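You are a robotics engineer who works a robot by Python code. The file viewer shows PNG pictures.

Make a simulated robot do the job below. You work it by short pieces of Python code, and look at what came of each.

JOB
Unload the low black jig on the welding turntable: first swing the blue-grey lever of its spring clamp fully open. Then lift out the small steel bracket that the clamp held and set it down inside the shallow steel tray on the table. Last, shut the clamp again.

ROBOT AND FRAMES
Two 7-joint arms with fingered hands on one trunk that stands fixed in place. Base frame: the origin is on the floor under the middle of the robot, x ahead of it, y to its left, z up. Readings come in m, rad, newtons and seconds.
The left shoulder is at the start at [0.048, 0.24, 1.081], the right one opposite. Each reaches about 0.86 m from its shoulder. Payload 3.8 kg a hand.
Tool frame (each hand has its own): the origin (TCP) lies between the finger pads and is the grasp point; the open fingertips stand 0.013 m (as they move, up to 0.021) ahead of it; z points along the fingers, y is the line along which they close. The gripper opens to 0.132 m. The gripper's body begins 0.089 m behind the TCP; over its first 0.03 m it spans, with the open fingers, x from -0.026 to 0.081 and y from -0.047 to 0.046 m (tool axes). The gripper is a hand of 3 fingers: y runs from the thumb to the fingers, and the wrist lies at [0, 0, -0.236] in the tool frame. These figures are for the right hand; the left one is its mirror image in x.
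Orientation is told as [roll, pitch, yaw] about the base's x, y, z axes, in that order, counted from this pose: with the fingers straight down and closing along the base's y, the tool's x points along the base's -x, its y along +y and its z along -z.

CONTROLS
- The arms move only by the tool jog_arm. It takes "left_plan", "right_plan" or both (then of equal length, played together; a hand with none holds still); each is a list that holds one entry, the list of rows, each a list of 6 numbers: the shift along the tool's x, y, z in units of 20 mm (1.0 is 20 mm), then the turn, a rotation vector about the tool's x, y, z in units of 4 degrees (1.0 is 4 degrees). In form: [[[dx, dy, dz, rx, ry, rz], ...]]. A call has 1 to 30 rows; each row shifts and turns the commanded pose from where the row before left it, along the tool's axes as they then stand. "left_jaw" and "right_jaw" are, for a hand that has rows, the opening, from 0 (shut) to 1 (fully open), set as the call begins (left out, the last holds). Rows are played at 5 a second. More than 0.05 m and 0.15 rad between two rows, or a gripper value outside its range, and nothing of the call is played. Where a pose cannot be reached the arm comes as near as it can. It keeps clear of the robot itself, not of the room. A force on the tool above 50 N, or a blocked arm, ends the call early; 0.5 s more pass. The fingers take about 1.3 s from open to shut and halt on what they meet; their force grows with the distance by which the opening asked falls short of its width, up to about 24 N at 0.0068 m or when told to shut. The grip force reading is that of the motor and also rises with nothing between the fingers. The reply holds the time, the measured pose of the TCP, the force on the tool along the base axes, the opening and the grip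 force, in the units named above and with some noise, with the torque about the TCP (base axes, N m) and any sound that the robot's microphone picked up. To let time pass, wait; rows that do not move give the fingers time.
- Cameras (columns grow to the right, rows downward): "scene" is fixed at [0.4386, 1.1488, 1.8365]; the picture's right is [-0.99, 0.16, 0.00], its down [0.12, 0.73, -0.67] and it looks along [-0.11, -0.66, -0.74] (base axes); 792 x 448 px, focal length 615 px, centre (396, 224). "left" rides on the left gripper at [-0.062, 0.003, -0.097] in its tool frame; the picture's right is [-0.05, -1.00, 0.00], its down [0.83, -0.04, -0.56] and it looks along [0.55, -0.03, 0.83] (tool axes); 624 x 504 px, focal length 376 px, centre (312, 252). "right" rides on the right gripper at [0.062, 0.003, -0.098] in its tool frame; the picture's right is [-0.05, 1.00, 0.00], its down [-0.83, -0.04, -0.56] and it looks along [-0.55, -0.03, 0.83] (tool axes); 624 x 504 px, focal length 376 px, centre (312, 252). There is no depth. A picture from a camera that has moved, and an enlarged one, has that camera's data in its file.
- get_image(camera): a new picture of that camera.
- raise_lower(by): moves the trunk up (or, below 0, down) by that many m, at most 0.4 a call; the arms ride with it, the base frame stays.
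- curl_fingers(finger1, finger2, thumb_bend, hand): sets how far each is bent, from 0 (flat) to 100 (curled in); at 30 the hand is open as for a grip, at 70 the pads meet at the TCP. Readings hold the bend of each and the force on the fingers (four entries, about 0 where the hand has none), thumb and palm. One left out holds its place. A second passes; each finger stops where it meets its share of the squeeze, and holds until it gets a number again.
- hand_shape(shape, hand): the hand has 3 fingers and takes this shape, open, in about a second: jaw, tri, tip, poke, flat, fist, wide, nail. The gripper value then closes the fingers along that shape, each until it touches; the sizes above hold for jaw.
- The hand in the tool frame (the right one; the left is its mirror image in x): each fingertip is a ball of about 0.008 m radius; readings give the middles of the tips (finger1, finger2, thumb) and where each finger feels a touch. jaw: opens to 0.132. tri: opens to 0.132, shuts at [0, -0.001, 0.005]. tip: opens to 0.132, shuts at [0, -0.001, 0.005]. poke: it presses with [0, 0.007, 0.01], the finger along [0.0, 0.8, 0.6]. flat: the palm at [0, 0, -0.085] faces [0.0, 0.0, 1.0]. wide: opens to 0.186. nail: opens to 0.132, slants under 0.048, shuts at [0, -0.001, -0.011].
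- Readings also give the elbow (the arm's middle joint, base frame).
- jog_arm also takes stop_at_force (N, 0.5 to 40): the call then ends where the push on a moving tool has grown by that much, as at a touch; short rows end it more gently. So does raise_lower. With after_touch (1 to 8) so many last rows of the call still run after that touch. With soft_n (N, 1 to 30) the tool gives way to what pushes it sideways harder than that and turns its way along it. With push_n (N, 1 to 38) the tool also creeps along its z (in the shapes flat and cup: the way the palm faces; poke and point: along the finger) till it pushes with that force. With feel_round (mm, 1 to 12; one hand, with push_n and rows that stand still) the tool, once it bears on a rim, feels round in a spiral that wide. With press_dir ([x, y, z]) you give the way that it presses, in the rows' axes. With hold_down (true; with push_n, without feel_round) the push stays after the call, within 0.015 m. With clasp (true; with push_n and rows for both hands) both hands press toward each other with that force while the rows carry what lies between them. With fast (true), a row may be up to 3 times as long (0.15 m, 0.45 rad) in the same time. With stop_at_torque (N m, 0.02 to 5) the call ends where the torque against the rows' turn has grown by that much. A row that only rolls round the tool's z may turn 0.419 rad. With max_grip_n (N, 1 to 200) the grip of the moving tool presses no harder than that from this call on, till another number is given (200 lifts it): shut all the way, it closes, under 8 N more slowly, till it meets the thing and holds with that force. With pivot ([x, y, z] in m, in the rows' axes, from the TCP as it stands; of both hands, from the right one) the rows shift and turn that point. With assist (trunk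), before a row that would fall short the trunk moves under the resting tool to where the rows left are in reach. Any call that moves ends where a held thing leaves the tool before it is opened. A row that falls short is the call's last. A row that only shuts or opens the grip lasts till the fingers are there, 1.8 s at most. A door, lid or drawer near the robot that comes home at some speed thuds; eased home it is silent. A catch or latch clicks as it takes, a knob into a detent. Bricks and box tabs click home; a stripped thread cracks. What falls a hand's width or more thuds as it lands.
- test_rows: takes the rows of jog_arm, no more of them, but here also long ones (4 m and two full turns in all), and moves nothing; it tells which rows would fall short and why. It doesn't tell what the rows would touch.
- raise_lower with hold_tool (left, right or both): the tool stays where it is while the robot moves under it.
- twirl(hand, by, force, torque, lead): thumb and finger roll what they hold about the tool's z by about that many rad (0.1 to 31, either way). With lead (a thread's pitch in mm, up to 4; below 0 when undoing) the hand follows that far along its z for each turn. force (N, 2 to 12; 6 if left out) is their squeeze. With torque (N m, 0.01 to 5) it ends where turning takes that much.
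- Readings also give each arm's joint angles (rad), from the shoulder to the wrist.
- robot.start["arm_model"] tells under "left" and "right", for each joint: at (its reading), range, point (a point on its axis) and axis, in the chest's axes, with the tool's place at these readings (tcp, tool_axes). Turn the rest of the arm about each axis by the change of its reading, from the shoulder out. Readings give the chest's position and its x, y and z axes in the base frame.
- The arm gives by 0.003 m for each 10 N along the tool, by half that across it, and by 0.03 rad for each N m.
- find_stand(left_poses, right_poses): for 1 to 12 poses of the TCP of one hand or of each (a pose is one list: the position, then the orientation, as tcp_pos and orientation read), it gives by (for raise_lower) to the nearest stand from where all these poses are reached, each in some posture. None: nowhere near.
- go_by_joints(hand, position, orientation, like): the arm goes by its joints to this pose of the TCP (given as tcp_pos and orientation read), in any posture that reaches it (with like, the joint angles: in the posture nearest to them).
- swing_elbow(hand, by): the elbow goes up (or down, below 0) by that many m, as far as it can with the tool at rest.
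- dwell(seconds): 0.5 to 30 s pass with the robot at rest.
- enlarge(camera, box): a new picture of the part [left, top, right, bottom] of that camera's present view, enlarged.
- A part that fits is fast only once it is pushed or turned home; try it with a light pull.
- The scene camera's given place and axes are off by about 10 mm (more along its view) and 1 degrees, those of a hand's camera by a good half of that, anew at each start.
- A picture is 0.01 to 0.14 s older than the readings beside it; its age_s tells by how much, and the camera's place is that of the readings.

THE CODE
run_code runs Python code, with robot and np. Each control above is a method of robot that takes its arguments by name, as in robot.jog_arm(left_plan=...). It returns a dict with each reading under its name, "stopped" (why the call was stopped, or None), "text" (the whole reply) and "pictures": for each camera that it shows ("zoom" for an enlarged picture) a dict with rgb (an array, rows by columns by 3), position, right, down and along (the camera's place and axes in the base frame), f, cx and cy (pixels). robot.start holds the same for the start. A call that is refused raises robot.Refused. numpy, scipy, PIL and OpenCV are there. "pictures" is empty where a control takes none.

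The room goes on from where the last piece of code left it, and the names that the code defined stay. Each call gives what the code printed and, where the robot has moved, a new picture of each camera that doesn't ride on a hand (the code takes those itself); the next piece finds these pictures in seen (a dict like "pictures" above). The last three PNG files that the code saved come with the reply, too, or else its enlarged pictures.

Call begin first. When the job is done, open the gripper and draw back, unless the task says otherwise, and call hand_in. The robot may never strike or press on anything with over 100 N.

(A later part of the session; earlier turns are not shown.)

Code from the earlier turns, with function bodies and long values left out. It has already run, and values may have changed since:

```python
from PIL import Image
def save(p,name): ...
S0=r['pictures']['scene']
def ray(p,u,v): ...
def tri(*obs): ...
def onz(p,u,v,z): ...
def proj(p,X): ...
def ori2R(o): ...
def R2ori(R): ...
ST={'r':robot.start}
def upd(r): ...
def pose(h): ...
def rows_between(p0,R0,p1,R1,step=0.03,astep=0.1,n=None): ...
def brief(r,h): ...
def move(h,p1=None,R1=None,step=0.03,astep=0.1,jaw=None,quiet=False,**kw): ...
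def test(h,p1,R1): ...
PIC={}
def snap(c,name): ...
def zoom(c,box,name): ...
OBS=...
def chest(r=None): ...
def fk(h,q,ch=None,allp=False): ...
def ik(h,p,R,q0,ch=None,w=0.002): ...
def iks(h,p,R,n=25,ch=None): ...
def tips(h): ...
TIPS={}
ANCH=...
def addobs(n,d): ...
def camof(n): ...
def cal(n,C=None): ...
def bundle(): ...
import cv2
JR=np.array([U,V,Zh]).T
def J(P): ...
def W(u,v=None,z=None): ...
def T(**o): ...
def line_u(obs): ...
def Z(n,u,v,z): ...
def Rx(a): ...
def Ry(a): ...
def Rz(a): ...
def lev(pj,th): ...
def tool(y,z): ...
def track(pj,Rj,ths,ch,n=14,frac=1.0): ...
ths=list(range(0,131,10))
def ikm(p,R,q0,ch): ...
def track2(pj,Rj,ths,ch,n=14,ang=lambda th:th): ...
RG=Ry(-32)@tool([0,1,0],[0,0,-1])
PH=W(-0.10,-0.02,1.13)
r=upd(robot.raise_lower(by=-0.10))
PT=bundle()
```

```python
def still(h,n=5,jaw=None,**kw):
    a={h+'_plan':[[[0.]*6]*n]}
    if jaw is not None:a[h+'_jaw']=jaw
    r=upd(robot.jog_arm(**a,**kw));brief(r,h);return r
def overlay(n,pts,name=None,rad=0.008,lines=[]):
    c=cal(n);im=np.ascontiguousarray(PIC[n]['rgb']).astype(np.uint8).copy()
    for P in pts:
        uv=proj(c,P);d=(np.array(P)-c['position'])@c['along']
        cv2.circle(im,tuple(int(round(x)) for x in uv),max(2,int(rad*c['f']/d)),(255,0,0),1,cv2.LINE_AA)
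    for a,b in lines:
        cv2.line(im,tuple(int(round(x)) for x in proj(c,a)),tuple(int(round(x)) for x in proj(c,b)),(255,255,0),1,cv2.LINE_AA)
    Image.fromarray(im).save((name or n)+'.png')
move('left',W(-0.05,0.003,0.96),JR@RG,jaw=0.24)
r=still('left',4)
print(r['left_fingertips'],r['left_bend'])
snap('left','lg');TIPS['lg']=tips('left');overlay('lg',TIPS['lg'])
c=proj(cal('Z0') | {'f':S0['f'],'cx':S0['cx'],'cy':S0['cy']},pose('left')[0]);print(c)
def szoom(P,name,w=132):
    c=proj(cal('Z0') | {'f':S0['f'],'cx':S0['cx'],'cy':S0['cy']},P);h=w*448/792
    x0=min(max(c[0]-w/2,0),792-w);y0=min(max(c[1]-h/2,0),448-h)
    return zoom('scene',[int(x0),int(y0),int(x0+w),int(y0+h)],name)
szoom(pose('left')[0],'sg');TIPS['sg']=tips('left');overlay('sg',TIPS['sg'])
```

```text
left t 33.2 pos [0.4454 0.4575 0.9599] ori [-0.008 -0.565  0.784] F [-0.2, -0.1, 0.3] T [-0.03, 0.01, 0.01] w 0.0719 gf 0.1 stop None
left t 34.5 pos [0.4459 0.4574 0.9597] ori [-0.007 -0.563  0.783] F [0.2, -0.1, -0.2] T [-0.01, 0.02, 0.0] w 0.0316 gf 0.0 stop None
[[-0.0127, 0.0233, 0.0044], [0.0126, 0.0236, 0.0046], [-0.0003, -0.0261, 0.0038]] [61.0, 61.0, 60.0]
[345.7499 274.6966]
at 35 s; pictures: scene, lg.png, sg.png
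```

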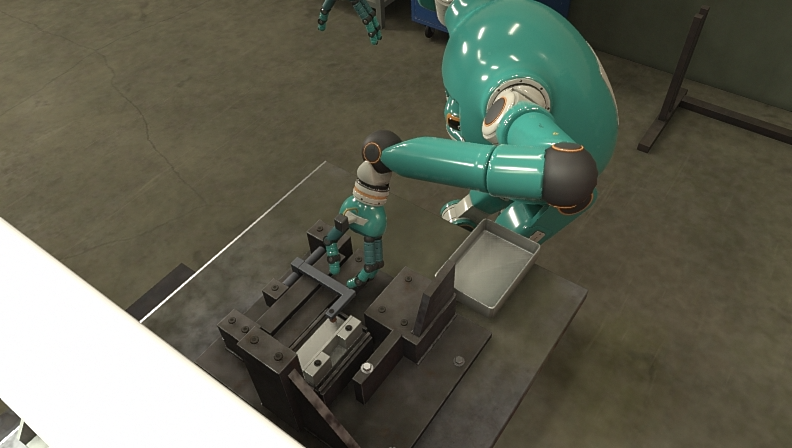

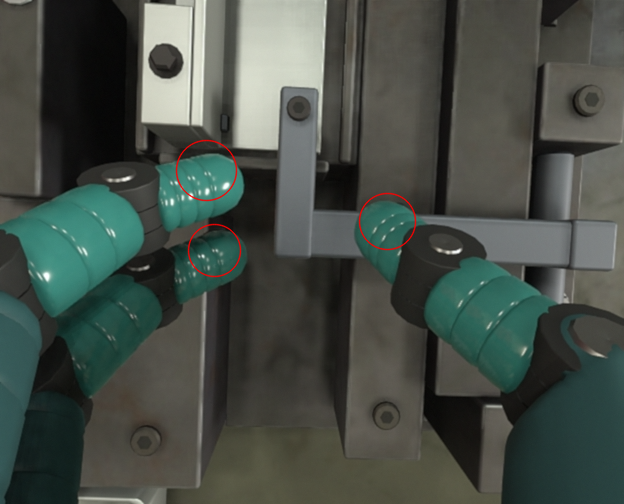

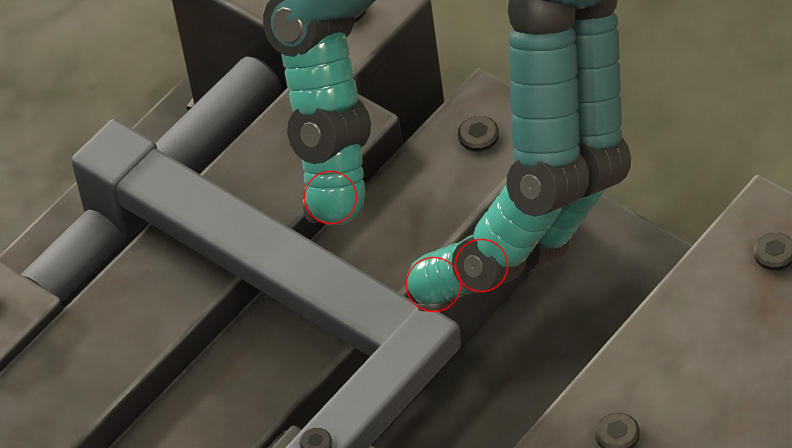

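```python
ANCH+= [('lg',TIPS['lg'][0],(214,183)),('lg',TIPS['lg'][1],(217,256)),('lg',TIPS['lg'][2],(384,229)),('sg',TIPS['sg'][0],(434,282)),('sg',TIPS['sg'][2],(333,198))]
addobs('lg',{'foot':(298,107),'b1':(165,60),'sC':(589,100),'sB':(385,415),'sD0':(145,440)})
PT=bundle()
for n,P,uv in ANCH: print(n,proj(cal(n),P)-uv)
for k in ['foot','b1','b2','sC','sB']: print(k,J(PT[k]),tri(*[(cal(n),*uv) for n,uv in OBS[k].items()])[1])
print('shaft',line_u([('Z1',299,149),('Z1',363,88),('Z1',197,246),('lbz1',151.5,30),('lbz1',124,220),('rbz',162,115),('rbz',218,24),('laz',116,20),('raz',213,153),('le',482,245),('le',477,345),('lf',506,300),('lf',499,400)]))
print('bend outer', T(Z1=(511,277),rbz=(409,257),raz=(438,280),laz=(380,170),le=(280,298),lf=(325,355),lg=(275,255)))
print('tip outer',T(Z1=(404,390),rbz=(333,345),raz=(370,353),laz=(342,280),le=(283.5,183.5),lf=(328,251),lg=(279,87)))
print('tip inner',T(Z1=(377,372),rbz=(309,335),raz=(346,344),laz=(315,273),le=(308.5,184),lf=(350,251),lg=(318,88)))
print('tip inner bottom',T(Z1=(380,388),rbz=(308,316),raz=(346,325)))
def path_rows(h,poses):
    p,R=pose(h);rows=[]
    for p1,R1 in poses:
        rows+=rows_between(p,R,np.array(p1),R1,n=1);p,R=np.array(p1),R1
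    return rows
AX=np.array([0,-0.125,0.878])
for lean in [20,30,40]:
    Rg=Ry(-lean)@tool([0,1,0],[0,0,-1]);pg=np.array([-0.012,0.003,0.902])
    ps=[(W(lev(pg,th)),JR@Rx(th)@Rg) for th in range(0,126,5)]
    print(lean,robot.test_rows(left_plan=[path_rows('left',ps)])['text'])
```

```text
rms 0.7420122849016431 {'scene': array([-0.0024, -0.0037,  0.0058,  0.0051, -0.0228,  0.0205]), 'left': array([ 0.0042,  0.0008,  0.0092, -0.0201,  0.0055, -0.0009]), 'right': array([-0.0012,  0.0028,  0.0011,  0.0024,  0.001 ,  0.0061])}
st_r [-1.8384  1.9527]
st_r [3.0866 4.6881]
st_r [-3.9902  0.4511]
st_l [-1.5705  2.3668]
st_l [ 1.1165 -0.8234]
lg [-3.1067 -2.2282]
lg [1.0276 0.0351]
lg [0.2107 0.3396]
sg [0.4548 3.8445]
sg [-1.3895  0.7789]
foot [0.0014 0.0029 0.9098] [0.0008, 0.0005, 0.0001, 0.0005, 0.0009, 0.001, 0.0008, 0.0008, 0.001]
b1 [0.0143 0.0544 0.9165] [0.0009, 0.0009, 0.0004, 0.0005, 0.0006, 0.0017, 0.0012, 0.0008, 0.0005]
b2 [0.0988 0.0546 0.9169] [0.0003, 0.0006, 0.0005, 0.0007, 0.0016, 0.0008, 0.0014]
sC [ 0.0162 -0.1279  0.8981] [0.0006, 0.0013, 0.0008, 0.0003, 0.0006, 0.001, 0.0011, 0.0014, 0.0014]
sB [-0.1401 -0.0478  0.881 ] [0.0002, 0.0016, 0.0004, 0.0012, 0.0002, 0.0006, 0.0018, 0.001, 0.0016, 0.0005]
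shaft (array([-0.1255,  0.8806]), array([-0.0013, -0.0017, -0.0007,  0.    ,  0.    , -0.0001,  0.0001,
       -0.0008, -0.0002,  0.0002,  0.0014,  0.0015,  0.0014]))
bend outer (array([-0.0595,  0.01  ,  0.906 ]), [0.0009, 0.0002, 0.0007, 0.0013, 0.0013, 0.002, 0.0005])
tip outer (array([0.01  , 0.0107, 0.9075]), [0.0003, 0.0002, 0.0008, 0.0008, 0.0011, 0.0008, 0.0003])
tip inner (array([ 0.0103, -0.0043,  0.9073]), [0.0007, 0.0004, 0.0002, 0.0008, 0.0012, 0.0005, 0.0014])
tip inner bottom (array([ 0.0094, -0.0042,  0.8951]), [0.0003, 0.0003, 0.0004])
20 left hand would fall short: row 17, 18, 19, 20, 21, 22, 23, 24, 25, 26 (row 17: joint 3, 6 at its end (1 is at the shoulder); short by 0.011 m and 0.087 rad; the last pose is in reach with the trunk moved by -0.2 m; with assist the robot looks for a place from which the rows are in reach)
left fingertips at the last pose, as now bent (base frame): [[0.646, 0.329, 0.985], [0.626, 0.318, 0.99], [0.617, 0.342, 0.948]]
30 left hand would fall short: row 19, 20, 21, 22, 23, 24, 25, 26 (row 19: joint 3, 6 at its end (1 is at the shoulder); short by 0.012 m and 0.087 rad; the last pose is in reach with the trunk moved by -0.15 m; with assist the robot looks for a place from which the rows are in reach)
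left fingertips at the last pose, as now bent (base frame): [[0.647, 0.327, 0.984], [0.625, 0.319, 0.991], [0.616, 0.341, 0.948]]
40 left hand would fall short: row 21, 22, 23, 24, 25, 26 (row 21: joint 3, 6 at its end (1 is at the shoulder); short by 0.011 m and 0.087 rad; another posture of the arm reaches the last pose; with assist the robot looks for a place from which the rows are in reach)
left fingertips at the last pose, as now bent (base frame): [[0.648, 0.325, 0.983], [0.626, 0.321, 0.992], [0.617, 0.342, 0.948]]
at 35 s; pictures: scene
```

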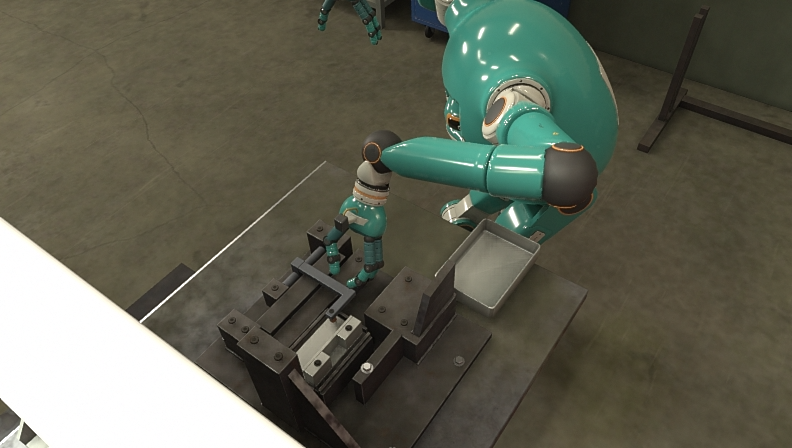

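```python
r=still('left',5,jaw=0.08)
p,R=pose('left');t2=tips('left')[1];print([J(t) for t in tips('left')])
move('left',p+(W(-0.051,-0.01,0.926)-t2),JR@RG)
r=still('left',3)
print([J(t) for t in tips('left')])
p,R=pose('left')
r=move('left',p+[0,0,-0.018],JR@RG,step=0.001,stop_at_force=2.0)
print(r['text']);print([J(t) for t in tips('left')])
r=still('left',4);print([J(t) for t in tips('left')],r['left_finger forces'])
szoom(pose('left')[0],'sh');TIPS['sh']=tips('left');overlay('sh',TIPS['sh'])
```

```text
left t 36.3 pos [0.4459 0.4574 0.9597] ori [-0.007 -0.563  0.783] F [-0.8, -0.5, 0.4] T [0.03, -0.04, -0.01] w 0.0122 gf 0.0 stop None
[array([-0.0363,  0.0138,  0.9617]), array([-0.0572,  0.0137,  0.9487]), array([-0.0479, -0.0133,  0.9563])]
left t 37.3 pos [0.4671 0.443  0.9359] ori [ 0.002 -0.556  0.779] F [-0.3, 0.4, 0.0] T [0.0, -0.03, 0.02] w 0.0122 gf 0.1 stop None
left t 38.1 pos [0.4671 0.443  0.9359] ori [ 0.002 -0.556  0.779] F [0.9, 0.4, 0.1] T [-0.02, -0.01, 0.02] w 0.0122 gf 0.1 stop None
[array([-0.0314, -0.0114,  0.9379]), array([-0.0524, -0.0113,  0.9251]), array([-0.043 , -0.0385,  0.9324])]
left t 41.5 pos [0.4668 0.4436 0.9244] ori [ 0.002 -0.556  0.779] F [-0.5, 0.6, 1.6] T [-0.01, 0.05, -0.01] w 0.0117 gf 0.2 stop stopped in row 14 (left hand): the force on the tool changed by as much as was asked; the commanded pose now lies on the row's line, as far along as the tool got
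clock: 41.5
left_tcp_pos: [0.4668, 0.4436, 0.9244]
left_orientation: [0.002, -0.556, 0.779]
left_ft_force: [-0.5, 0.6, 1.6]
left_ft_torque: [-0.01, 0.05, -0.01]
left_grip_width: 0.0117
left_grasp_force: 0.2
left_shape: jaw
left_bend: [67.0, 67.0, 66.0]
left_finger forces: [0.0, 1.6, 0.1, 0.0, 0.1, 0.0]
left_fingertips: [[-0.0124, 0.0127, 0.0054], [0.0122, 0.0127, 0.0052], [0.0003, -0.0144, 0.0039]]
left_touch: [-, [0.0162, 0.0101, 0.0141], -]
left_joint angles: [1.072, 1.894, -0.55, 2.232, -1.88, 1.445, 0.061]
left_elbow: [0.1477, 0.5447, 1.1617]
right_tcp_pos: [0.358, -0.2205, 1.041]
right_orientation: [0.0, 0.001, 1.0]
right_ft_force: [0.1, 0.1, -0.1]
right_ft_torque: [0.0, 0.03, 0.0]
right_grip_width: 0.1322
right_grasp_force: 0.0
right_shape: jaw
right_bend: [30.0, 30.0, 30.0]
right_finger forces: [0.0, 0.0, 0.0, 0.0, 0.0, 0.1]
right_fingertips: [[0.0114, 0.0736, 0.0051], [-0.0124, 0.0745, 0.0051], [-0.0004, -0.0752, 0.0035]]
right_joint angles: [1.824, 1.361, -0.581, 2.192, 2.096, -2.005, -1.152]
right_elbow: [0.2949, -0.4748, 1.1342]
left joints allow a turn about the tool's z of: [2.967, -3.142]
trunk travel left (down, up): [-0.376, 0.105]
chest position: [0.0408, -0.0004, 1.0764]
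chest axes: [[0.8941, 0.0, -0.4479], [0.0, 1.0, 0.0001], [0.4479, -0.0001, 0.8941]]
stopped in row 14 (left hand): the force on the tool changed by as much as was asked; the commanded pose now lies on the row's line, as far along as the tool got
[array([-0.0312, -0.0107,  0.9264]), array([-0.0522, -0.0107,  0.9136]), array([-0.0428, -0.0378,  0.9209])]
left t 42.4 pos [0.4668 0.4436 0.9245] ori [ 0.002 -0.556  0.779] F [0.7, 0.0, 2.1] T [0.0, 0.03, -0.01] w 0.0116 gf 0.1 stop None
[array([-0.0312, -0.0107,  0.9265]), array([-0.0522, -0.0107,  0.9137]), array([-0.0428, -0.0378,  0.921 ])] [0.0, 1.8, 0.0, 0.0, 0.0, 0.0]
at 42 s; pictures: scene, sh.png
```

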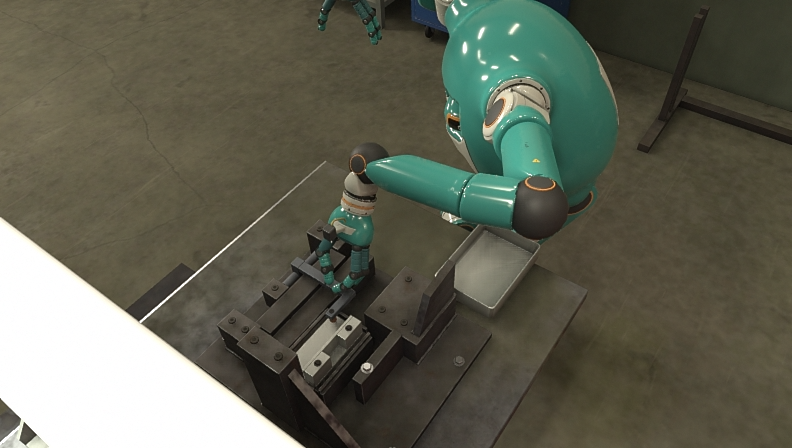

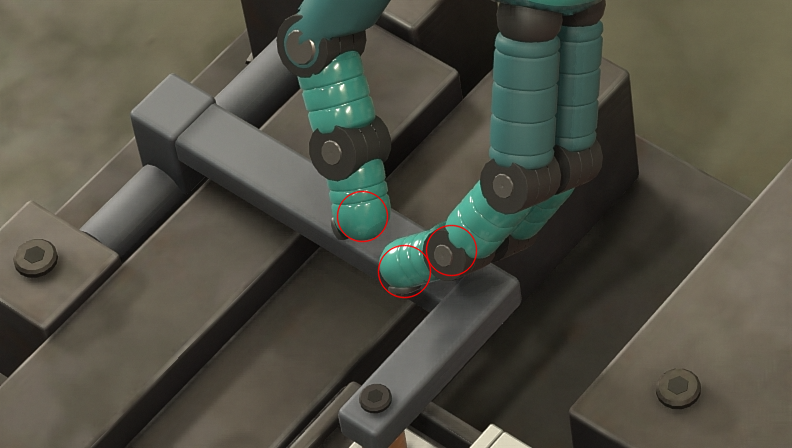

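```python
move('left',W(-0.035,0.003,0.95),JR@RG,step=0.015)
r=upd(robot.raise_lower(by=-0.08,hold_tool='left'));brief(r,'left');print(r['left_joint angles'],r['left_elbow'],r['chest position'],r['chest axes'],r['right_tcp_pos'])
AX=np.array([0,-0.125,0.8775])
for lean in [20,30,35]:
    Rg=Ry(-lean)@tool([0,1,0],[0,0,-1]);pg=np.array([-0.017,0.003,0.898])-Rg[:,2]*0.005
    ps=[(W(lev(pg,th)),JR@Rx(th)@Rg) for th in range(0,126,5)]
    print(lean,robot.test_rows(left_plan=[path_rows('left',ps)])['text'])
```

```text
left t 43.4 pos [0.4545 0.4688 0.9501] ori [ 0.002 -0.556  0.779] F [0.4, -1.2, -0.5] T [0.01, 0.0, 0.01] w 0.0119 gf 0.0 stop None
left t 45.9 pos [0.4547 0.4683 0.9506] ori [ 0.002 -0.556  0.779] F [0.1, 0.7, 0.4] T [0.01, -0.02, 0.0] w 0.0119 gf 0.0 stop None
[1.236, 2.248, -0.473, 2.155, -1.525, 1.361, -0.168] [0.0982, 0.5141, 1.1617] [0.0551, -0.0002, 0.9993] [[0.8414, 0.0, -0.5403], [0.0, 1.0, 0.0], [0.5403, 0.0, 0.8414]] [0.3593, -0.2202, 0.961]
20 left hand would fall short: row 15, 16, 17, 18, 19, 20, 21, 22, 23, 24, 25, 26 (row 15: joint 3, 6 at its end (1 is at the shoulder); short by 0.012 m and 0.105 rad; another posture of the arm reaches the last pose; with assist the robot looks for a place from which the rows are in reach)
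left fingertips at the last pose, as now bent (base frame): [[0.638, 0.329, 0.979], [0.618, 0.317, 0.983], [0.617, 0.333, 0.958]]
30 left hand would fall short: row 16, 17, 18, 19, 20, 21, 22, 23, 24, 25, 26 (row 16: joint 3, 6 at its end (1 is at the shoulder); short by 0.004 m and 0.035 rad; another posture of the arm reaches the last pose; with assist the robot looks for a place from which the rows are in reach)
left fingertips at the last pose, as now bent (base frame): [[0.638, 0.326, 0.977], [0.616, 0.318, 0.984], [0.617, 0.332, 0.958]]
35 left hand would fall short: row 17, 18, 19, 20, 21, 22, 23, 24, 25, 26 (row 17: joint 3, 6 at its end (1 is at the shoulder); short by 0.006 m and 0.052 rad; another posture of the arm reaches the last pose; with assist the robot looks for a place from which the rows are in reach)
left fingertips at the last pose, as now bent (base frame): [[0.637, 0.325, 0.978], [0.615, 0.319, 0.985], [0.615, 0.332, 0.959]]
at 46 s; pictures: scene
```

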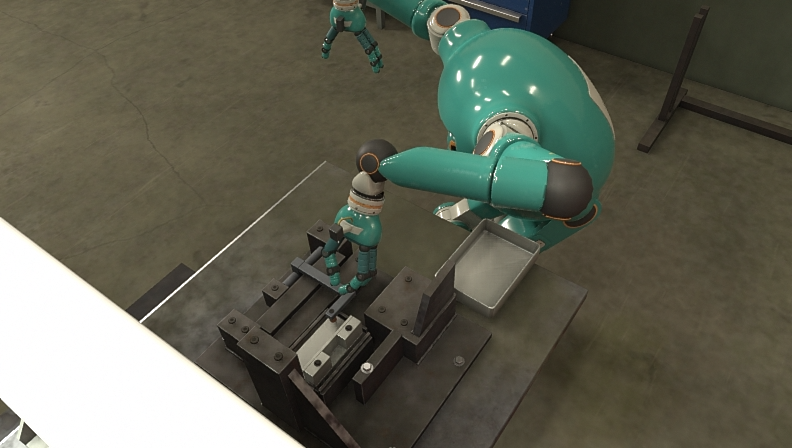

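```python
r=upd(robot.raise_lower(by=0.12,hold_tool='left'));brief(r,'left');print(r['left_joint angles'],r['left_elbow'],r['chest position'],r['chest axes'],r['right_tcp_pos'])
for lean in [25,32,40]:
    Rg=Ry(-lean)@tool([0,1,0],[0,0,-1]);pg=np.array([-0.017,0.003,0.898])-Rg[:,2]*0.005
    ps=[(W(lev(pg,th)),JR@Rx(th)@Rg) for th in range(0,126,5)]
    print(lean,robot.test_rows(left_plan=[path_rows('left',ps)])['text'])
```

```text
left t 48.4 pos [0.4555 0.4697 0.9506] ori [ 0.004 -0.557  0.779] F [0.8, 0.6, 0.8] T [-0.01, -0.01, 0.02] w 0.0119 gf 0.2 stop None
[0.97, 1.911, -0.634, 2.199, -1.915, 1.332, 0.028] [0.1228, 0.5475, 1.2092] [0.0274, -0.0002, 1.1172] [[0.9293, 0.0, -0.3694], [0.0, 1.0, 0.0], [0.3694, 0.0, 0.9293]] [0.3608, -0.2214, 1.0796]
25 left hand would fall short: row 18, 19, 20, 21, 22, 23, 24, 25, 26 (row 18: joint 3, 6 at its end (1 is at the shoulder); short by 0.004 m and 0.035 rad; the last pose is in reach with the trunk moved by -0.2 m; with assist the robot looks for a place from which the rows are in reach)
left fingertips at the last pose, as now bent (base frame): [[0.638, 0.327, 0.978], [0.617, 0.317, 0.984], [0.617, 0.332, 0.958]]
32 left hand would fall short: row 20, 21, 22, 23, 24, 25, 26 (row 20: joint 3, 6 at its end (1 is at the shoulder); short by 0.011 m and 0.087 rad; the last pose is in reach with the trunk moved by -0.15 m; with assist the robot looks for a place from which the rows are in reach)
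left fingertips at the last pose, as now bent (base frame): [[0.638, 0.325, 0.979], [0.616, 0.318, 0.986], [0.616, 0.332, 0.96]]
40 left hand would fall short: row 22, 23, 24, 25, 26 (row 22: joint 3, 6 at its end (1 is at the shoulder); short by 0.012 m and 0.105 rad; another posture of the arm reaches the last pose; with assist the robot looks for a place from which the rows are in reach)
left fingertips at the last pose, as now bent (base frame): [[0.637, 0.323, 0.978], [0.615, 0.319, 0.986], [0.615, 0.331, 0.959]]
at 48 s; pictures: scene
```

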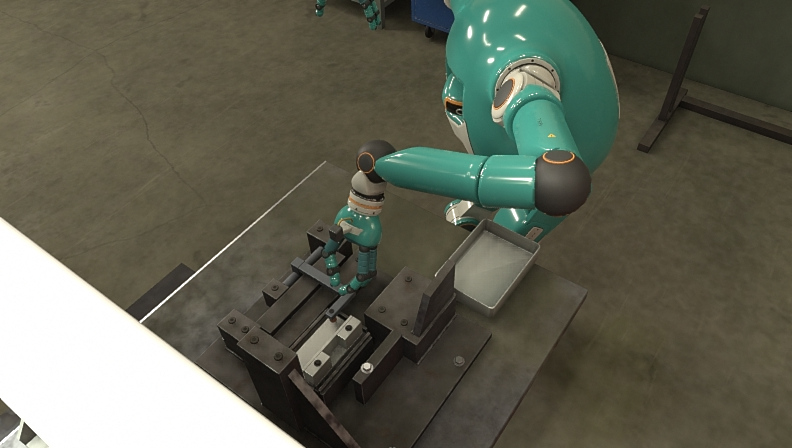

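```python
RG=Ry(-32)@tool([0,1,0],[0,0,-1]);PG=np.array([-0.021,0.003,0.898])-RG[:,2]*0.005
move('left',W(PG+[0,0,0.03]),JR@RG,jaw=0.2,step=0.01)
still('left',3)
r=move('left',W(PG),JR@RG,step=0.004,stop_at_force=3)
print(J(pose('left')[0]),PG,[J(t) for t in tips('left')],r['left_finger forces'])
snap('left','lh')
szoom(pose('left')[0],'si')
```

```text
left t 49.5 pos [0.4625 0.477  0.9308] ori [-0.006 -0.563  0.785] F [-0.7, 0.4, -0.5] T [-0.03, -0.01, 0.0] w 0.0277 gf 0.2 stop None
left t 50.2 pos [0.4621 0.4771 0.9309] ori [-0.007 -0.563  0.783] F [-0.2, 0.1, -0.3] T [-0.01, 0.0, -0.01] w 0.0277 gf 0.0 stop None
left t 52.2 pos [0.464  0.4771 0.9031] ori [ 0.003 -0.557  0.783] F [-0.2, 0.0, -1.2] T [-0.03, 0.03, 0.02] w 0.0277 gf 0.0 stop None
[-0.023   0.0024  0.9031] [-0.0236  0.003   0.9022] [array([-0.0108,  0.0229,  0.905 ]), array([-0.0305,  0.0233,  0.8922]), array([-0.0206, -0.0197,  0.9008])] [0.0, 0.0, 0.0, 0.0, 0.0, 0.0]
at 52 s; pictures: scene, lh.png, si.png
```

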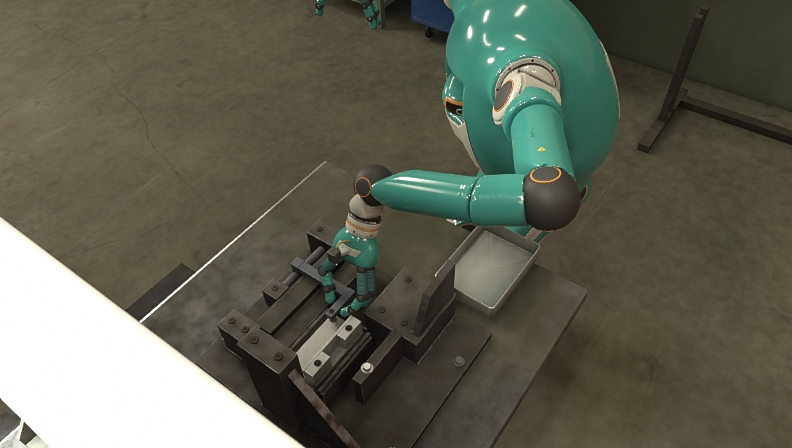

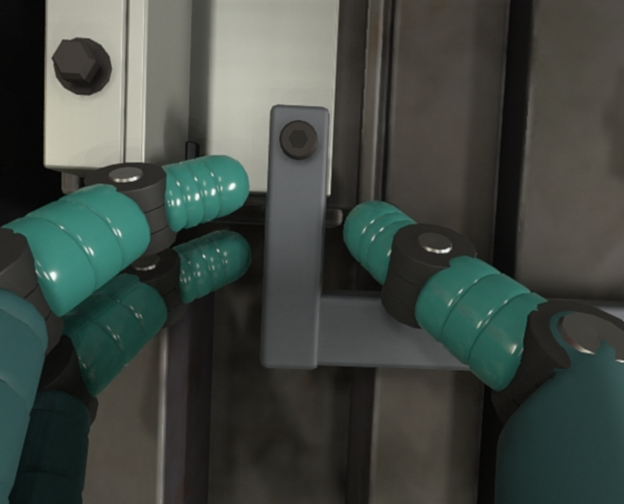

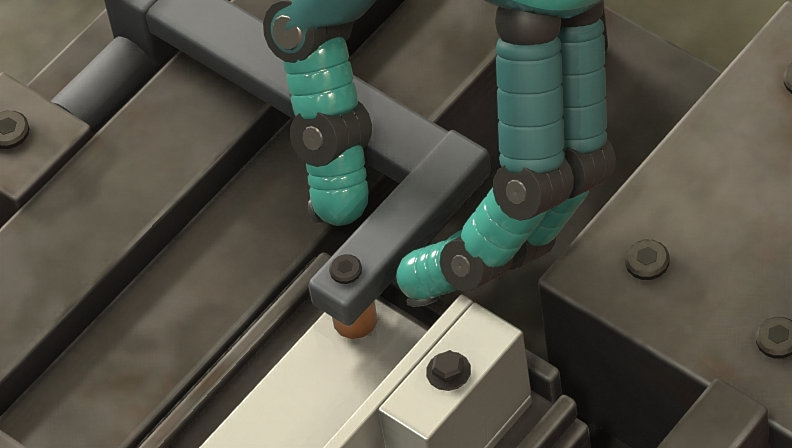

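```python
r=move('left',pose('left')[0]+[0,0,-0.0028],JR@RG,step=0.001,stop_at_force=3)
r=still('left',7,jaw=0.0)
print(r['text']);print(J(pose('left')[0]),[J(t) for t in tips('left')])
snap('left','li')
szoom(pose('left')[0],'sj')
```

```text
left t 53.0 pos [0.4638 0.4765 0.901 ] ori [ 0.003 -0.557  0.783] F [-1.2, 0.4, -1.4] T [-0.01, 0.01, -0.02] w 0.0277 gf 0.0 stop None
left t 55.4 pos [0.4639 0.4767 0.9006] ori [ 0.001 -0.557  0.783] F [-0.1, 0.3, -1.3] T [0.0, 0.0, 0.02] w 0.013 gf 24.1 stop None
clock: 55.4
left_tcp_pos: [0.4639, 0.4767, 0.9006]
left_orientation: [0.001, -0.557, 0.783]
left_ft_force: [-0.1, 0.3, -1.3]
left_mean force: [-0.17, 0.24, -0.24]
left_ft_torque: [0.0, 0.0, 0.02]
left_grip_width: 0.013
left_grasp_force: 24.1
left_shape: jaw
left_bend: [67.0, 67.0, 66.0]
left_finger forces: [10.8, 10.8, 0.0, 0.1, 21.1, 0.0]
left_fingertips: [[-0.0115, 0.0139, 0.0046], [0.0124, 0.013, 0.0051], [0.0005, -0.0147, 0.003]]
left_touch: [[-0.0124, 0.008, 0.0046], [0.0107, 0.0076, 0.0042], [-0.0004, -0.0083, 0.0034]]
left_joint angles: [0.901, 1.826, -0.686, 2.161, -2.053, 1.279, 0.068]
left_elbow: [0.1378, 0.5477, 1.1816]
right_tcp_pos: [0.3603, -0.221, 1.08]
right_orientation: [-0.002, -0.002, 0.999]
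right_ft_force: [0.4, 0.7, -0.2]
right_mean force: [-0.05, 0.15, -0.04]
right_ft_torque: [-0.01, -0.01, -0.01]
right_grip_width: 0.1322
right_grasp_force: 0.1
right_shape: jaw
right_bend: [30.0, 30.0, 30.0]
right_finger forces: [0.0, 0.1, 0.1, 0.1, 0.1, 0.0]
right_fingertips: [[0.0114, 0.0736, 0.0051], [-0.0124, 0.0745, 0.0051], [-0.0004, -0.0752, 0.0035]]
right_joint angles: [1.721, 1.318, -0.585, 2.157, 2.051, -2.014, -1.185]
right_elbow: [0.284, -0.4751, 1.1747]
left joints allow a turn about the tool's z of: [2.967, -2.967]
trunk travel left (down, up): [-0.416, 0.065]
chest position: [0.0276, -0.0001, 1.1172]
chest axes: [[0.9292, 0.0, -0.3695], [0.0, 1.0, -0.0001], [0.3695, 0.0001, 0.9292]]
[-0.0233  0.0021  0.9006] [array([-0.0112,  0.0161,  0.9028]), array([-0.0312,  0.0151,  0.8897]), array([-0.0221, -0.0126,  0.8978])]
at 55 s; pictures: scene, li.png, sj.png
```

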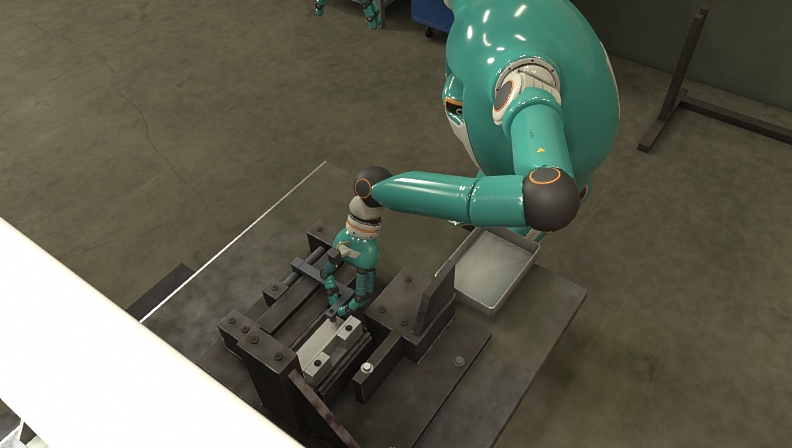

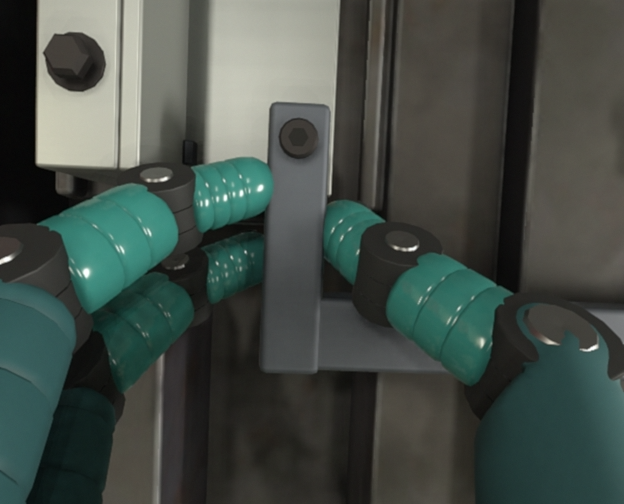

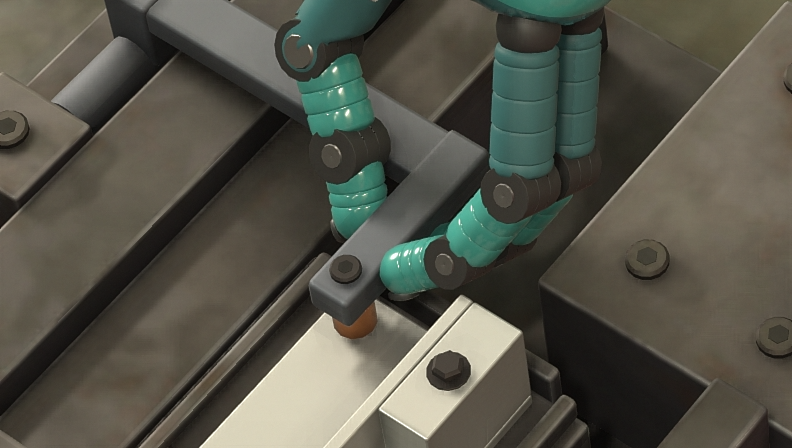

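```python
p,R=pose('left');PG=J(p);RGm=JR.T@R;TH_={'th':0.0}
def hand_ang(th): return th
def lpose(th): return W(lev(PG,th)),JR@Rx(hand_ang(th))@RGm
def swing(to,dth=1.5,hold=3,**kw):
    a=TH_['th'];n=int(np.ceil(abs(to-a)/dth));ts=np.linspace(a,to,n+1);rows=[]
    for t0,t1 in zip(ts[:-1],ts[1:]): rows+=rows_between(*lpose(t0),*lpose(t1),n=1)
    rows+=[[0.]*6]*hold
    r=upd(robot.jog_arm(left_plan=[rows],**kw));TH_['th']=to
    return report(r)
def report(r):
    p=J(r['left_tcp_pos']);d=p-AX;d0=PG-AX
    th=np.degrees(np.arctan2(d[2],d[1])-np.arctan2(d0[2],d0[1]))
    F=JR.T@np.array(r.get('left_mean force',r['left_ft_force']));rad=np.array([0,d[1],d[2]]);rr=np.linalg.norm(rad);rad/=rr;tan=np.cross([1,0,0],rad)
    print('cmd %.1f th %.1f r %.4f u %.4f Ft %.1f Fr %.1f Fu %.1f'%(TH_['th'],th,rr,p[0],F@tan,F@rad,F[0]),'T',(JR.T@np.array(r['left_ft_torque'])).round(2),'w',r['left_grip_width'],r['left_finger forces'],r['stopped'],[l for l in r['text'].split('\n') if 'reach' in l or 'sound' in l or 'hear' in l or 'micro' in l])
    r['Ft']=F@tan;r['Fr']=F@rad;r['th']=th
    return r
for to in [2,5,10,20]:
    r=swing(to,dth=1.0 if to<6 else 1.5)
    if r['stopped'] or abs(r['Ft'])>22 or abs(r['Fr'])>15 or r['left_grip_width']<0.009:break
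print(r.get('left_touch'))
snap('left','lj')
szoom(pose('left')[0],'sk')
```

```text
cmd 2.0 th 0.3 r 0.1291 u -0.0233 Ft -7.1 Fr 1.2 Fu -0.9 T [-0.02 -0.02  0.02] w 0.013 [10.8, 11.1, 0.0, 0.1, 18.9, 0.0] None []
cmd 5.0 th 3.1 r 0.1298 u -0.0233 Ft -14.0 Fr -0.1 Fu 0.5 T [ 0.12 -0.09  0.07] w 0.0122 [14.3, 10.9, 0.0, 0.1, 17.0, 0.1] None []
cmd 10.0 th 9.8 r 0.1322 u -0.0208 Ft 2.0 Fr 2.0 Fu -0.8 T [ 0.03  0.03 -0.03] w 0.0042 [0.1, 0.0, 0.1, 0.0, 0.0, 0.0] stopped in row 5 (left hand): the held thing left the tool; the commanded pose is now the measured one []
None
at 60 s; pictures: scene, lj.png, sk.png
```

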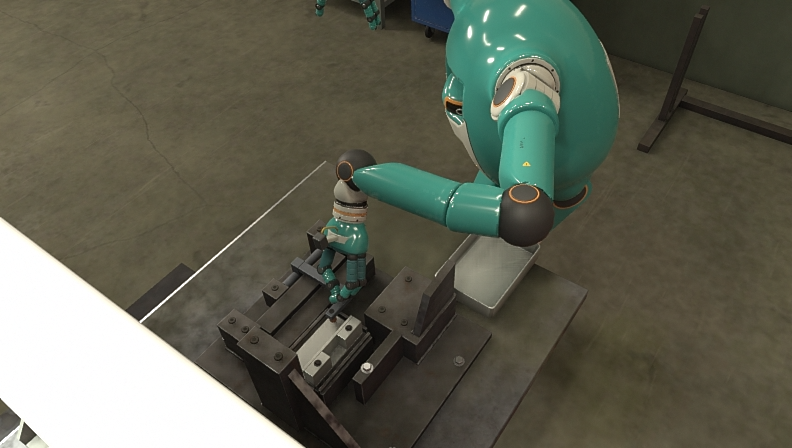

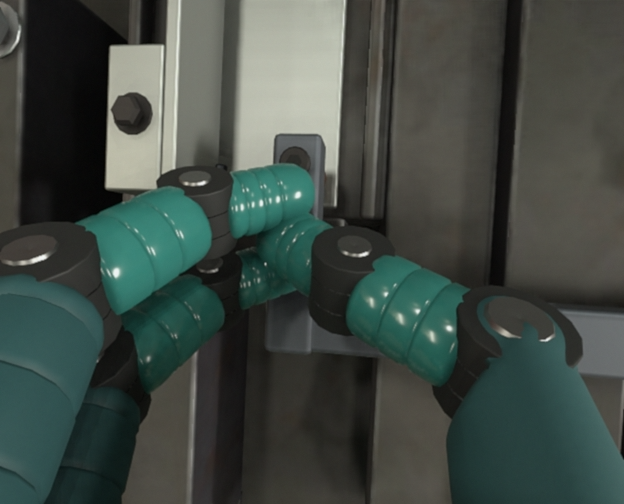

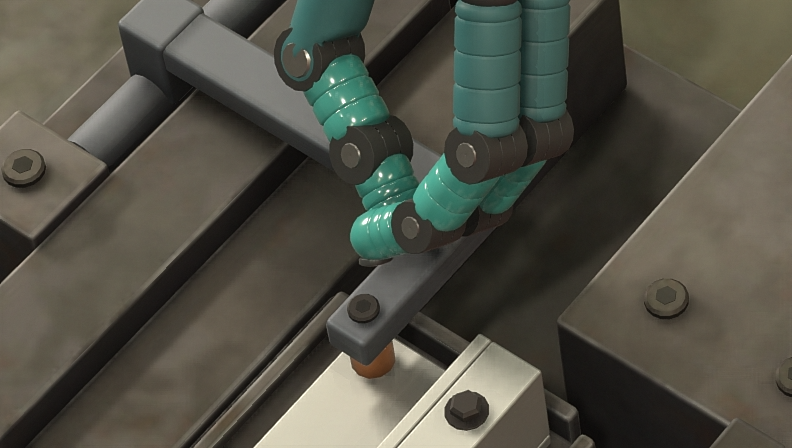

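```python
r=move('left',W(-0.06,0.0,0.99),JR@RG,step=0.015,jaw=0.3)
print('blockB -u +v corner',T(Z1=(592,119),le=(330,441),lf=(366,480),rbz=(462,29),raz=(486,83)))
print('blockD -u -v corner',T(Z1=(733,163),le=(224,460),lf=(270,499),rbz=(611,92)))
print('blockD +u -v corner',T(laz=(435,204),rbz=(436,279),sz=(448,242),le=(230,262),lf=(277,318)))
print('blockA',T(sz=(421,79),le=(426,464),raz=(392,61)),T(sz=(352,41),ld=(462,314)))
def RC(el): 
    e=np.radians(el);return tool([np.sin(e),0,np.cos(e)],[np.cos(e),0,-np.sin(e)])
for el in [22,30]:
    pg=np.array([-0.047,-0.004,0.899])
    ps=[(W(-0.13,-0.004,1.0),JR@RC(el))]+[(W(lev(pg,th)),JR@Rx(th)@RC(el)) for th in range(0,131,5)]
    print(el,robot.test_rows(left_plan=[path_rows('left',ps)])['text'])
for last,qs in track2(pg,RC(26),ths,chest(),16):
    print(last,qs[0].round(2),fk('left',qs[0],None,True)[2][3].round(2),qs[-1].round(2),fk('left',qs[-1],None,True)[2][3].round(2))
print(ST['r']['left_joint angles'])
```

```text
left t 61.3 pos [0.4397 0.4493 0.9888] ori [ 0.003 -0.55   0.782] F [0.2, 0.8, 0.2] T [0.0, 0.0, -0.02] w 0.0398 gf 0.0 stop None
blockB -u +v corner (array([-0.1639, -0.0289,  0.8779]), [0.0014, 0.0009, 0.0024, 0.0007, 0.0003])
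blockD -u -v corner (array([-0.1733,  0.0433,  0.8883]), [0.0019, 0.0009, 0.0022, 0.0006])
blockD +u -v corner (array([-0.0402,  0.0443,  0.8868]), [0.0007, 0.0004, 0.0006, 0.0011, 0.0016])
blockA (array([-0.1656, -0.0878,  0.8977]), [0.002, 0.0021, 0.0004]) (array([-0.1678, -0.1746,  0.894 ]), [0.0001, 0.0001])
22 left hand would fall short: row 1, 2, 13, 14, 15, 16, 17, 18, 19, 20, 21, 22, 23, 24, 25, 26, 27, 28 (row 1: joint 4 at its end (1 is at the shoulder); short by 0.022 m and 0.524 rad; another posture of the arm reaches the last pose; with assist the robot looks for a place from which the rows are in reach)
left fingertips at the last pose, as now bent (base frame): [[0.619, 0.306, 0.933], [0.631, 0.295, 0.951], [0.581, 0.313, 0.976]]
30 left hand would fall short: row 1, 2, 13, 14, 15, 16, 17, 18, 19, 20, 21, 22, 23, 24, 25, 26, 27, 28 (row 1: joint 1, 4 at its end (1 is at the shoulder); short by 0.018 m and 0.401 rad; another posture of the arm reaches the last pose; with assist the robot looks for a place from which the rows are in reach)
left fingertips at the last pose, as now bent (base frame): [[0.621, 0.31, 0.935], [0.633, 0.299, 0.953], [0.58, 0.31, 0.975]]
130 [ 0.7   1.55 -0.73  2.44  0.17 -1.75  1.96] [0.15 0.55 1.09] [ 2.1   0.36 -2.56  1.38  1.06 -2.01  0.47] [0.39 0.2  1.15]
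130 [ 1.4   1.66 -1.56  2.45  0.23 -1.7   2.21] [0.19 0.54 1.15] [ 2.1   0.36 -2.56  1.38  1.06 -2.01  0.47] [0.39 0.2  1.15]
130 [ 2.15  1.54 -2.45  2.43 -2.86  1.63 -0.67] [0.23 0.5  1.21] [ 2.1   0.36 -2.56  1.38 -2.08  2.01 -2.67] [0.39 0.2  1.15]
130 [ 2.15  1.54 -2.45  2.43 -2.86  1.63 -0.67] [0.23 0.51 1.21] [ 2.1   0.36 -2.56  1.38 -2.08  2.01 -2.67] [0.39 0.2  1.15]
130 [ 2.15  1.54 -2.45  2.43 -2.86  1.63 -0.67] [0.23 0.5  1.21] [ 2.1   0.36 -2.56  1.38 -2.08  2.01 -2.67] [0.39 0.2  1.15]
130 [ 2.15  1.54 -2.45  2.43 -2.86  1.63 -0.67] [0.23 0.51 1.21] [ 2.1   0.36 -2.56  1.38 -2.08  2.01 -2.67] [0.39 0.2  1.15]
50 [-0.79  2.35  0.55  2.34  0.41 -1.52  2.54] [0.22 0.48 1.23] [-0.98  2.57  1.09  2.05  0.82 -1.97  1.52] [0.28 0.43 1.22]
30 [ 0.41  0.12  0.33  2.42  2.68  1.47 -2.74] [0.09 0.28 0.79] [ 0.64  0.48 -0.01  2.32  2.48  1.94 -2.94] [0.18 0.37 0.84]
30 [ 2.2  -0.28  2.51  2.43  0.16 -0.9  -1.74] [0.33 0.04 1.13] [ 2.45 -0.4   2.55  2.33  0.26 -0.36 -2.36] [ 0.28 -0.01  1.18]
[1.035, 1.953, -0.56, 2.253, -1.799, 1.424, 0.03]
at 61 s; pictures: scene
```

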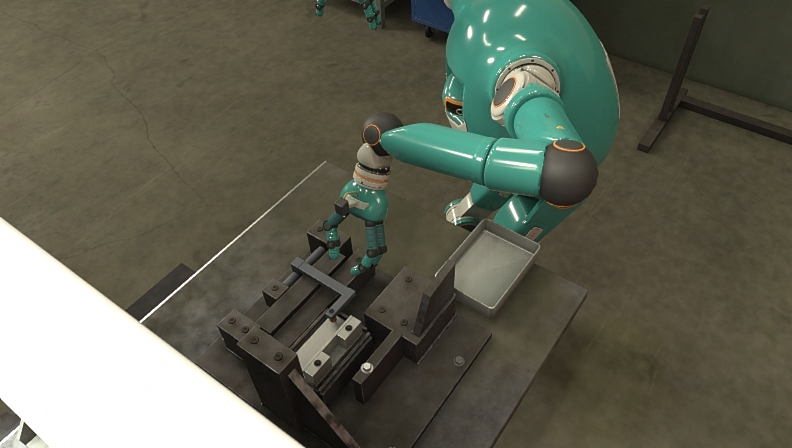

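```python
r=upd(robot.raise_lower(by=0.055));brief(r,'left');print(r['chest position'],r['trunk travel left (down, up)'])
move('left',W(-0.06,-0.02,1.10),JR@RG)
PP=W(-0.04,-0.02,1.08)
for m,q,e in iks('left',PP,JR@RC(28),30):print(round(m,2),q.round(2),e.round(2))
for last,qs in track2(pg,RC(28),ths,chest(),12):
    print(last,qs[0].round(2),fk('left',qs[0],None,True)[2][3].round(2),qs[-1].round(2),fk('left',qs[-1],None,True)[2][3].round(2))
print(ST['r']['left_joint angles'])
```

```text
left t 62.6 pos [0.4404 0.4496 1.0429] ori [-0.003 -0.549  0.781] F [0.2, 0.4, 0.2] T [0.02, 0.0, 0.0] w 0.0398 gf 0.1 stop None
[-0.0049, -0.0007, 1.1732] [-0.47, 0.011]
left t 63.7 pos [0.4525 0.4359 1.1012] ori [ 0.002 -0.558  0.779] F [0.6, -0.1, 0.1] T [0.01, -0.01, 0.02] w 0.0398 gf 0.1 stop None
0.28 [-0.87  2.2   0.95  2.23  0.74 -1.49  2.02] [0.13 0.5  1.31]
0.28 [-0.8   2.21  0.87  2.24 -2.39  1.47 -1.1 ] [0.13 0.5  1.32]
0.27 [-0.6   2.28  0.64  2.25  0.79 -1.4   2.11] [0.14 0.49 1.34]
0.18 [ 0.73  0.15  0.39  2.34 -0.54 -1.82  0.12] [0.22 0.27 0.91]
0.17 [ 0.93  1.56 -0.66  2.35 -2.57  1.78 -1.43] [0.14 0.54 1.2 ]
0.16 [ 1.    1.59 -0.75  2.35  0.59 -1.76  1.74] [0.14 0.54 1.21]
0.15 [ 1.22  1.65 -1.02  2.36  0.62 -1.71  1.82] [0.14 0.54 1.23]
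0.15 [ 1.89  1.68 -1.8   2.37 -2.5   1.6  -1.17] [0.14 0.53 1.29]
0.12 [-0.38  2.45  0.35  2.26 -2.3   1.26 -0.89] [0.14 0.45 1.38]
0.09 [ 0.67  0.35  0.28  2.33 -0.4  -1.92  0.32] [0.2  0.33 0.92]
0.03 [ 2.25 -0.37  2.23  2.36  2.59  0.73  1.83] [0.27 0.01 1.25]
0.02 [ 0.61  1.13 -0.13  2.33  0.26 -1.98  1.23] [0.16 0.51 1.06]
0.01 [ 2.51 -0.11  2.55  2.34 -0.21 -0.58 -1.89] [0.26 0.06 1.35]
0.0 [ 0.63  0.5   0.2   2.33  2.86  1.98 -2.64] [0.19 0.38 0.93]
0.0 [ 2.2  -0.4   2.16  2.36  2.55  0.76  1.9 ] [0.27 0.01 1.23]
0.0 [ 2.48 -0.16  2.5   2.35  2.86  0.6   1.37] [0.26 0.05 1.33]
0.0 [ 2.52  1.53 -2.57  2.34  0.68 -1.44  2.17] [0.15 0.49 1.35]
0.0 [ 0.72  0.17  0.38  2.34  2.62  1.83 -3.  ] [0.22 0.28 0.91]
0.0 [ 0.61  1.15 -0.14  2.33 -2.86  1.98 -1.89] [0.16 0.52 1.06]
0.0 [-1.15  2.16  1.26  2.22  0.69 -1.54  1.96] [0.13 0.51 1.29]
130 [ 0.5   1.29 -0.74  2.22  0.03 -1.66  1.81] [0.12 0.54 1.07] [ 1.6   0.27 -2.34  0.93  0.73 -2.01  0.23] [0.35 0.21 1.11]
130 [ 1.17  1.45 -1.59  2.24  0.19 -1.61  2.22] [0.18 0.53 1.17] [ 1.6   0.27 -2.34  0.93  0.73 -2.01  0.23] [0.35 0.21 1.11]
130 [ 1.69  1.35 -2.23  2.23 -2.86  1.54 -0.63] [0.23 0.49 1.23] [ 1.63  0.24 -2.43  0.93 -2.31  1.97 -2.88] [0.35 0.2  1.11]
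130 [ 1.69  1.35 -2.23  2.23 -2.86  1.54 -0.63] [0.23 0.49 1.23] [ 1.63  0.24 -2.43  0.93 -2.31  1.97 -2.88] [0.35 0.2  1.11]
130 [ 1.69  1.35 -2.23  2.23 -2.86  1.54 -0.63] [0.23 0.49 1.23] [ 1.63  0.24 -2.43  0.93 -2.31  1.97 -2.88] [0.35 0.2  1.11]
50 [ 0.23  0.02  0.29  2.21  2.64  1.27 -2.69] [0.06 0.25 0.85] [ 0.62  0.49 -0.3   1.95  2.38  1.98 -2.98] [0.19 0.36 0.92]
50 [ 0.16  0.49  0.    2.2   2.77  1.49 -2.23] [0.05 0.39 0.88] [ 0.62  0.49 -0.3   1.95  2.39  1.98 -2.98] [0.19 0.36 0.92]
20 [ 1.88 -0.36  2.5   2.22  0.21 -0.76 -1.69] [0.29 0.04 1.15] [ 2.07 -0.4   2.56  2.18  0.26 -0.42 -2.11] [0.28 0.02 1.19]
[1.054, 1.562, -0.456, 2.059, -1.894, 1.824, -0.115]
at 64 s; pictures: scene
```

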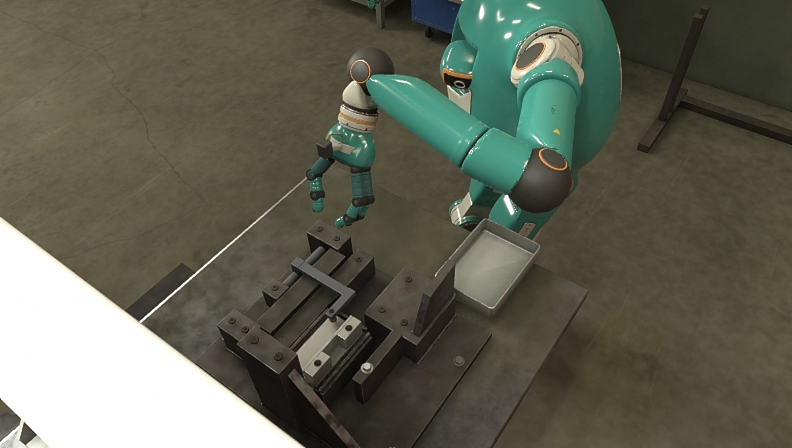

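```python
q0=np.array(ST['r']['left_joint angles']);q1=np.array([1.22,1.65,-1.02,2.36,0.62,-1.71,1.82])
print([J(fk('left',q0+(q1-q0)*s)[0]).round(2) for s in np.linspace(0,1,7)])
def gbj(P,R,like):
    try:
        r=upd(robot.go_by_joints(hand='left',position=[float(x) for x in P],orientation=[float(x) for x in R2ori(R)],like=[float(x) for x in like]));brief(r,'left');print(r['left_joint angles'],r['left_elbow'],r['chest position']);return r
    except robot.Refused as e: print('refused',e)
r=gbj(PP,JR@RC(28),q1)
```

```text
[array([-0.06, -0.02,  1.1 ]), array([-0.17, -0.15,  1.08]), array([-0.27, -0.23,  1.15]), array([-0.26, -0.26,  1.25]), array([-0.15, -0.25,  1.27]), array([-0.05, -0.17,  1.19]), array([-0.04, -0.02,  1.08])]
left t 69.0 pos [0.4669 0.4497 1.079 ] ori [ 1.079  0.    -0.791] F [0.6, 0.1, -0.5] T [-0.03, -0.01, -0.01] w 0.0402 gf 0.0 stop None
[1.141, 1.627, -0.942, 2.353, 0.609, -1.721, 1.798] [0.1421, 0.5414, 1.2261] [-0.007, -0.001, 1.173]
at 69 s; pictures: scene
```

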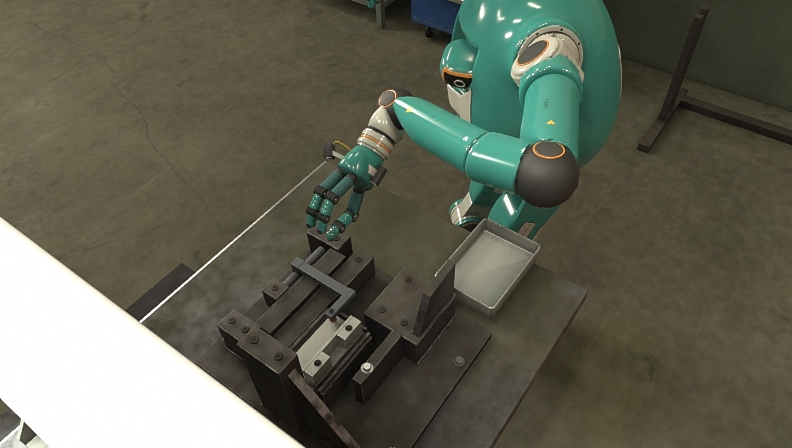

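```python
EL=28
pg=np.array([-0.047,-0.003,0.899])
ps=[(W(-0.085,-0.003,0.97),JR@RC(EL)),(W(-0.085,-0.003,0.905),JR@RC(EL))]+[(W(lev(pg,th)),JR@Rx(th)@RC(EL)) for th in range(0,131,5)]
t=robot.test_rows(left_plan=[path_rows('left',ps)])['text'];print(t)
if 'row 1' not in t.split('(')[0].replace('row 1,','row 1 ') and 'row 2,' not in t:
    r=move('left',W(-0.08,-0.003,0.975),JR@RC(EL),step=0.02)
    print(r['left_joint angles'],r['left_elbow'],J(r['left_elbow']),[J(t) for t in tips('left')])
snap('left','lk')
szoom(pose('left')[0],'sl',220)
```

```text
every row is in reach
left fingertips at the last pose, as now bent (base frame): [[0.623, 0.307, 0.936], [0.633, 0.296, 0.954], [0.581, 0.309, 0.977]]
left t 70.8 pos [0.4281 0.4326 0.9765] ori [ 1.079  0.    -0.791] F [-0.5, 0.4, -0.1] T [-0.01, 0.02, 0.01] w 0.0402 gf 0.1 stop None
[0.942, 1.522, -1.103, 2.445, 0.314, -1.782, 2.011] [0.1512, 0.5438, 1.1738] [-0.1984  0.2698  1.1738] [array([-0.062 , -0.0164,  0.9993]), array([-0.0621,  0.0084,  0.9989]), array([-0.0904, -0.0036,  0.9489])]
at 71 s; pictures: scene, lk.png, sl.png
```

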